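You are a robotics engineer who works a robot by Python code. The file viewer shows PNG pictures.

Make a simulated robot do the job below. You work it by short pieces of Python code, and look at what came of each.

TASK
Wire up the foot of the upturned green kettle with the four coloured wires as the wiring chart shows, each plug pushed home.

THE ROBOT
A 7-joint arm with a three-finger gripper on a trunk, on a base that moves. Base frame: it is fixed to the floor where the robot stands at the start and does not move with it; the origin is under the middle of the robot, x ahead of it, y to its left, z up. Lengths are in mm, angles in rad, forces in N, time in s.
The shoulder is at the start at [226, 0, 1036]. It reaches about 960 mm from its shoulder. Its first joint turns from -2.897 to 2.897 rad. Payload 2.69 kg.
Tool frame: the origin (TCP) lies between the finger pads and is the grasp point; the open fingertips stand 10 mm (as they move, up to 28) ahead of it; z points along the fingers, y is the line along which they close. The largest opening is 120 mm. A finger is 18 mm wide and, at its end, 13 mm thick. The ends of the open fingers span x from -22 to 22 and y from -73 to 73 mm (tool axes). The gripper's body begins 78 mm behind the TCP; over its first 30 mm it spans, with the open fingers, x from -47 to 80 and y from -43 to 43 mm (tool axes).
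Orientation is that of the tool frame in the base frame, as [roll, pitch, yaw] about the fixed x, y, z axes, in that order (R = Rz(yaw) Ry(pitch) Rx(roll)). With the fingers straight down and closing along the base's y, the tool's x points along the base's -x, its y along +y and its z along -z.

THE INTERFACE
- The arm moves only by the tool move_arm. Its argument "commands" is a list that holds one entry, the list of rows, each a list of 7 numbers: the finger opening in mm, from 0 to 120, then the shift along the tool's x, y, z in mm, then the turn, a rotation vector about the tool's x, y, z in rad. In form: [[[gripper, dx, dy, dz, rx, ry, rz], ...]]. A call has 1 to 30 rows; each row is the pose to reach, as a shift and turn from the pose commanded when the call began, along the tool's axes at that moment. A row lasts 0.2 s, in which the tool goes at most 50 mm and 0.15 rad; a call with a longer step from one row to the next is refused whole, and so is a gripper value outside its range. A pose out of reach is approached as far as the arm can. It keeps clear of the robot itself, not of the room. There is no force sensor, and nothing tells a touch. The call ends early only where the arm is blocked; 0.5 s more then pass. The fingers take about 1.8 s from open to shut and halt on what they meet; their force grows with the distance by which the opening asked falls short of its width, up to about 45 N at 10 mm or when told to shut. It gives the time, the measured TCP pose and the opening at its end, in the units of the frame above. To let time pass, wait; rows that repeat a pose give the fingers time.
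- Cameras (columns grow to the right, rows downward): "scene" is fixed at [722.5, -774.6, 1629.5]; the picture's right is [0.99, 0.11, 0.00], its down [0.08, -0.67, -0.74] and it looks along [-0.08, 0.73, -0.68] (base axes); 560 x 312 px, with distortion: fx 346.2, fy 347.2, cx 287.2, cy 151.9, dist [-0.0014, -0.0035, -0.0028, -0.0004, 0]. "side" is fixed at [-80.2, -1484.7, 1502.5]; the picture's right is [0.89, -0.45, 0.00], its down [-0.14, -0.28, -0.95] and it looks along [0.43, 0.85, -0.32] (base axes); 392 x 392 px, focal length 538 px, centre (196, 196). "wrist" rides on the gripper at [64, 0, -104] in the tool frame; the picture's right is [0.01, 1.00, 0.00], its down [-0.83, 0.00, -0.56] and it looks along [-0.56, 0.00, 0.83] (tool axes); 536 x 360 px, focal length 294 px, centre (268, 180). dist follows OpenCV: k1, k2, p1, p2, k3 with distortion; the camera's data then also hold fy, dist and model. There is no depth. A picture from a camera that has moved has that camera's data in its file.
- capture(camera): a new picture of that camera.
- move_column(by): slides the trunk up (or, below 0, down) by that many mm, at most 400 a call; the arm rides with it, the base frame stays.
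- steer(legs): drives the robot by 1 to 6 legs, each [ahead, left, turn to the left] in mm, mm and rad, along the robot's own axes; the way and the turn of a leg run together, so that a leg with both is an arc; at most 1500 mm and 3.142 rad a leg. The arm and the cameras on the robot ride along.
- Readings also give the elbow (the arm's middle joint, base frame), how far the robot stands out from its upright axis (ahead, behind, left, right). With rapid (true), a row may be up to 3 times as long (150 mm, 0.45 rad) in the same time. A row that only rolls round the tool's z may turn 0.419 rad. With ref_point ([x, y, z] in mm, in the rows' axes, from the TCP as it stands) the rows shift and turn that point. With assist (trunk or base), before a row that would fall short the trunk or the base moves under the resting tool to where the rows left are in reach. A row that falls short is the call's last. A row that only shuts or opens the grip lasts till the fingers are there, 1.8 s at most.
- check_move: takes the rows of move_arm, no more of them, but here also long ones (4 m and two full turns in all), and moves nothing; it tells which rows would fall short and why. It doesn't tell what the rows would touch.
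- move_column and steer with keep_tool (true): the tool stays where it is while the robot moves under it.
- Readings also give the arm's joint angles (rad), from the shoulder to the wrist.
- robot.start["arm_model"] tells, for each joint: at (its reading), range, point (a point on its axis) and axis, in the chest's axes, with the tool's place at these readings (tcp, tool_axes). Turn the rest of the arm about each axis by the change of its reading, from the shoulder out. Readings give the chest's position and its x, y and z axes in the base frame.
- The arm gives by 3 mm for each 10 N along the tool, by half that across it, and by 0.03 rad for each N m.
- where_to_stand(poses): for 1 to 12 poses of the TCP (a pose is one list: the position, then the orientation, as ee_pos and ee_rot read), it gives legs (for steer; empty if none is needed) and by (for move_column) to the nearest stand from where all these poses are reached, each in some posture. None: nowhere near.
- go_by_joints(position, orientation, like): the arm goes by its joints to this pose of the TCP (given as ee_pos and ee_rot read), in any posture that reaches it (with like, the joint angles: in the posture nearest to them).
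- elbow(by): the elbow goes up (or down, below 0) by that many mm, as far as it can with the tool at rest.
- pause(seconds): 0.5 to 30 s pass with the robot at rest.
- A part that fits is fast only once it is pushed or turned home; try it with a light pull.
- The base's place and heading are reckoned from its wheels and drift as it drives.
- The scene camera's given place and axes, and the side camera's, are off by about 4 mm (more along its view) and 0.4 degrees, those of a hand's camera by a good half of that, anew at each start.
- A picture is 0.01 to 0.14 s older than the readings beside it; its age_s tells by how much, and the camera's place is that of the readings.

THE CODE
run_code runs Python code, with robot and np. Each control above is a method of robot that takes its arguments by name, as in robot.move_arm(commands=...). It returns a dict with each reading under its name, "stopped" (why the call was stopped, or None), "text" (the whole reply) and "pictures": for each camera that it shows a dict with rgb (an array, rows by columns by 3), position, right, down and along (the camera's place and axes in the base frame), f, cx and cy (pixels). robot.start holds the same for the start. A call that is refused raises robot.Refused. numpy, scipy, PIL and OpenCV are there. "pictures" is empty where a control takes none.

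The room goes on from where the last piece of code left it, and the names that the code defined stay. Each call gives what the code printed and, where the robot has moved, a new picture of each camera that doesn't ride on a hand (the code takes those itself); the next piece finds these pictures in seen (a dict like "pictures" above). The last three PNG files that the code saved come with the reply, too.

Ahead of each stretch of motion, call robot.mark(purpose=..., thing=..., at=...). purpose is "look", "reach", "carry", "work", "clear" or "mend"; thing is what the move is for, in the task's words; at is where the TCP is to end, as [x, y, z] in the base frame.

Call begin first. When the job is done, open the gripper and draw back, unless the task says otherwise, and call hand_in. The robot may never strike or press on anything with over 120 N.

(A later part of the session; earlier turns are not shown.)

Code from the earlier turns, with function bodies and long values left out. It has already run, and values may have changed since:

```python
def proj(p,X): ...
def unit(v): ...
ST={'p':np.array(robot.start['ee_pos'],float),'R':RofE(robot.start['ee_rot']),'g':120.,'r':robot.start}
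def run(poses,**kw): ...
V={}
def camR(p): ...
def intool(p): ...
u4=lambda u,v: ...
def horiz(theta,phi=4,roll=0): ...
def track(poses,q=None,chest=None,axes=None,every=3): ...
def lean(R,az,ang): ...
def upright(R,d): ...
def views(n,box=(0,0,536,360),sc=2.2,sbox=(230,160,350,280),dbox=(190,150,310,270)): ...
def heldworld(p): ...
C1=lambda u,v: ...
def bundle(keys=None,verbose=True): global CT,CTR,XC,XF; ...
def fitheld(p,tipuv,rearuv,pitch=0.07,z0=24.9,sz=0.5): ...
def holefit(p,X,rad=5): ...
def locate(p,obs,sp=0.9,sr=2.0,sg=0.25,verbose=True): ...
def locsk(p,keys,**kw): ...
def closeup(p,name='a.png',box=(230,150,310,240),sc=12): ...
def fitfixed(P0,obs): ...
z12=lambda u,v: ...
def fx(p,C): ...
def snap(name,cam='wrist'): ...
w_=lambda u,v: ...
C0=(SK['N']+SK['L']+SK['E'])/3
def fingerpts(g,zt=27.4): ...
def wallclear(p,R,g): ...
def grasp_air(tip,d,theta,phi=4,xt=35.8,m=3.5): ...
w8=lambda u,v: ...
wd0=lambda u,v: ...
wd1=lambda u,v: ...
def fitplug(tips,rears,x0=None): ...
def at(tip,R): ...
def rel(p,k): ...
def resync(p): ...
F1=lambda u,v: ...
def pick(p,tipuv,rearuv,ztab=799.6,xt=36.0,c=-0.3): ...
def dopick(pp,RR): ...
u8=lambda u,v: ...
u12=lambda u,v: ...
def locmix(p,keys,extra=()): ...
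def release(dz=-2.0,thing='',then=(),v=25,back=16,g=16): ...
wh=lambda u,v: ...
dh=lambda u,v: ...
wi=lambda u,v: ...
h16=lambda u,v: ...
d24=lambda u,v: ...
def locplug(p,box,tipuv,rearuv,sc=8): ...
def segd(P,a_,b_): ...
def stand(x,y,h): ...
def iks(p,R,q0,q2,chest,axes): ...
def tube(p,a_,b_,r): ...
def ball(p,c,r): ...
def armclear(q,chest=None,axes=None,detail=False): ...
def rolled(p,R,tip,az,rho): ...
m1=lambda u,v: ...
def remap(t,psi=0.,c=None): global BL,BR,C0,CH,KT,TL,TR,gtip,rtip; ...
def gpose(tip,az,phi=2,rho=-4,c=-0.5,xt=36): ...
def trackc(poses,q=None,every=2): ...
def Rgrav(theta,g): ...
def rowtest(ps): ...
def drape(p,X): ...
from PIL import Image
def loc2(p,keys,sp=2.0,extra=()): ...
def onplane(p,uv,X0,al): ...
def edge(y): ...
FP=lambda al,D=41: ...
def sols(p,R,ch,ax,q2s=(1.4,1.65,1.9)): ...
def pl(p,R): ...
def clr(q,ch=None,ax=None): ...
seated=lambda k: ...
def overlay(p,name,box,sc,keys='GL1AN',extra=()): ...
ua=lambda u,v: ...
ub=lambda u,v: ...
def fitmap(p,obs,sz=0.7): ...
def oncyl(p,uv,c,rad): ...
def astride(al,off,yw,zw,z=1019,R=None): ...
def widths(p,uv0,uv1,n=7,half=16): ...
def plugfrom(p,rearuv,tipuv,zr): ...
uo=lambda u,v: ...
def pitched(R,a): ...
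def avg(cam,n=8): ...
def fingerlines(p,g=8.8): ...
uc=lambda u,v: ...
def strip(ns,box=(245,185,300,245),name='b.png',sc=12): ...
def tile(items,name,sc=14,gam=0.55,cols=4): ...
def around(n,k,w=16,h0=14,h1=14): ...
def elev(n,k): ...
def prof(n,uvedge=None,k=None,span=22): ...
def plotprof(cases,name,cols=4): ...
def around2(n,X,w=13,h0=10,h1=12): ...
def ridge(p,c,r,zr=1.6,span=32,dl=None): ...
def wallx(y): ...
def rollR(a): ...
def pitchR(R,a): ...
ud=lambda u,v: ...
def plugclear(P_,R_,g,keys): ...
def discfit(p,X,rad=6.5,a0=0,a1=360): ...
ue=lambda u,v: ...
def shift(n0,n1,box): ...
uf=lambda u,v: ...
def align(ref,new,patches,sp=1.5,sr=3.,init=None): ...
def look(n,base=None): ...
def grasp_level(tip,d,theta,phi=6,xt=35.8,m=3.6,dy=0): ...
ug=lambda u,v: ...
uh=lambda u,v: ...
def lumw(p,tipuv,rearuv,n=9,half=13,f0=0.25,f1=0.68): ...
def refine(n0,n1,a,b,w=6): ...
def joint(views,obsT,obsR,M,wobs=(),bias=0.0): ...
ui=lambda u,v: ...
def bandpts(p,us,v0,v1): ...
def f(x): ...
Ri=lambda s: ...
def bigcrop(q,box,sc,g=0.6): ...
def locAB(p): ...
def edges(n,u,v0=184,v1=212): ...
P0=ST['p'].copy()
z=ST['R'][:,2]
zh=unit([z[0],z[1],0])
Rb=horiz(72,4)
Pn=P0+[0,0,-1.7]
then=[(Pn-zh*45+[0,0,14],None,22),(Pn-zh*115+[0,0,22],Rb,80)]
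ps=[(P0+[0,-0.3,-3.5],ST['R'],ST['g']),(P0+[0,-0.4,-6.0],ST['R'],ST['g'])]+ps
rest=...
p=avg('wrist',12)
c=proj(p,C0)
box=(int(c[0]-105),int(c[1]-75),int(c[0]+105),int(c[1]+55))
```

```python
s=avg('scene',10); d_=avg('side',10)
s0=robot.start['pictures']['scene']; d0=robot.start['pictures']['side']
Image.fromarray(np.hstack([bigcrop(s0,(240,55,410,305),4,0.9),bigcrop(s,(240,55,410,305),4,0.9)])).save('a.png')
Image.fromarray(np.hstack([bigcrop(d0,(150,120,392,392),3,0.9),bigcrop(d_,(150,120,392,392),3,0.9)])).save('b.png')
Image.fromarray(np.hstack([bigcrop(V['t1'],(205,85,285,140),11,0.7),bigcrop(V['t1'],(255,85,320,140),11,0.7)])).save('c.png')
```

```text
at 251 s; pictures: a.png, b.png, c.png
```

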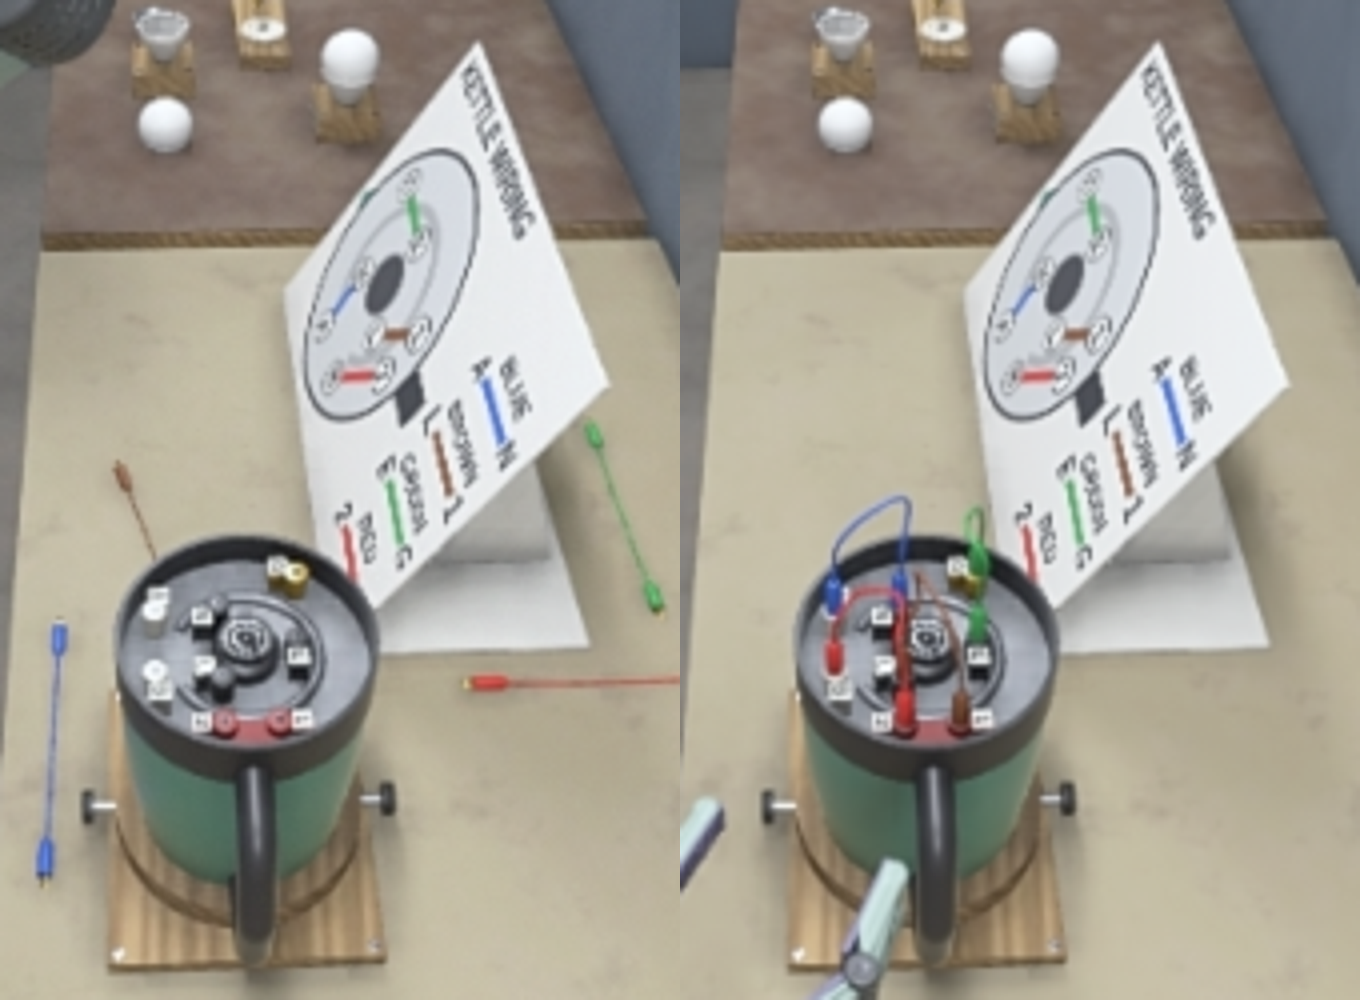

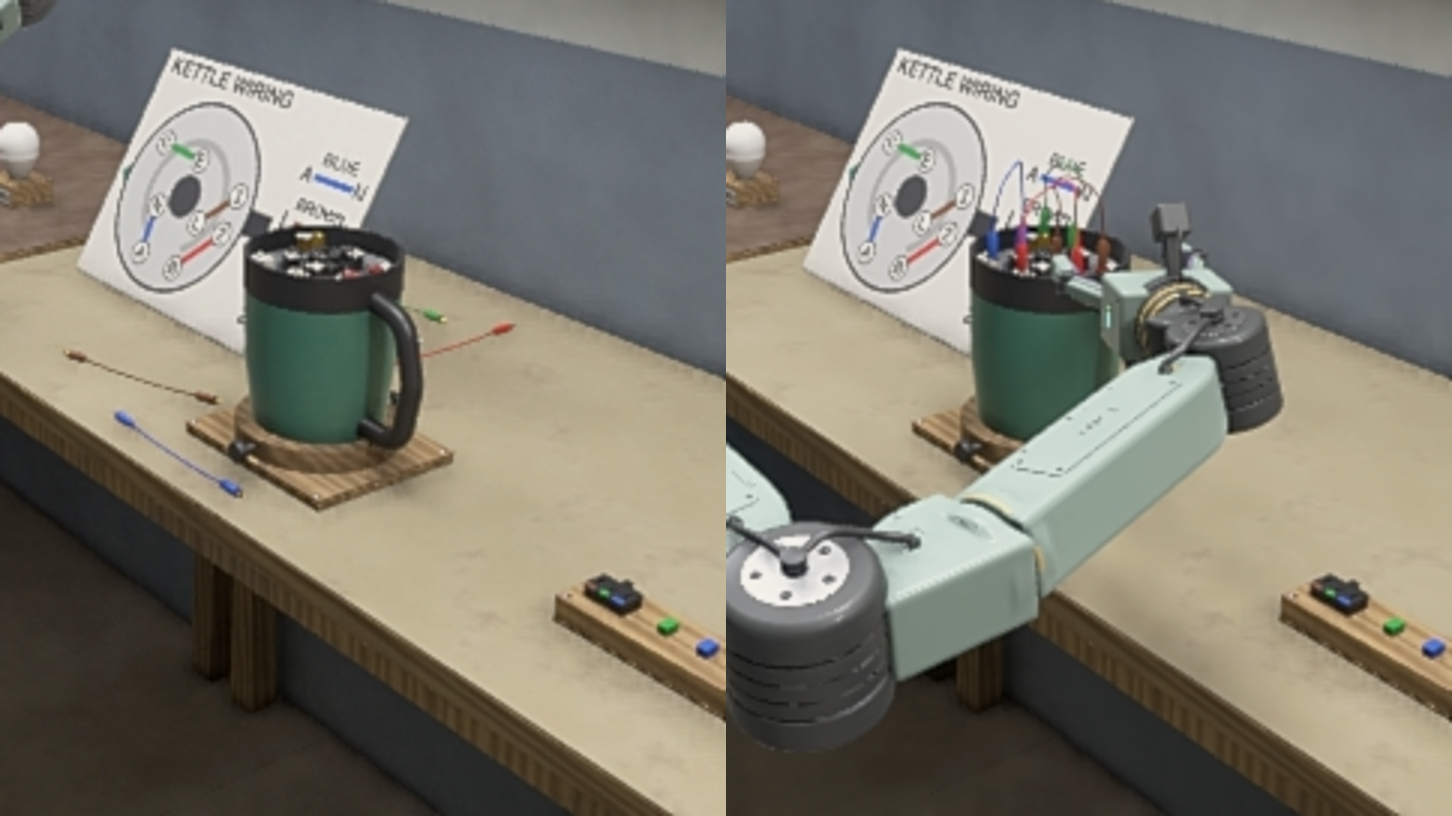

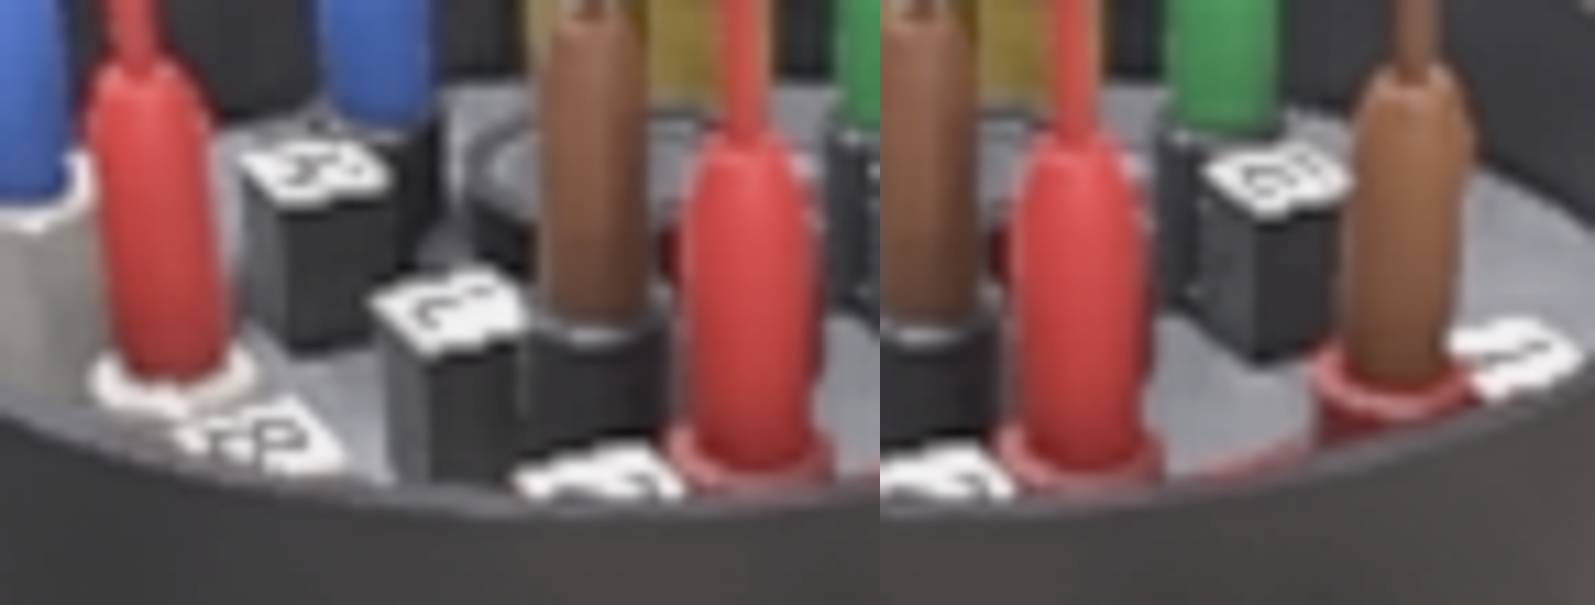

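Request:
hand_in()

```text
Handed in.
```

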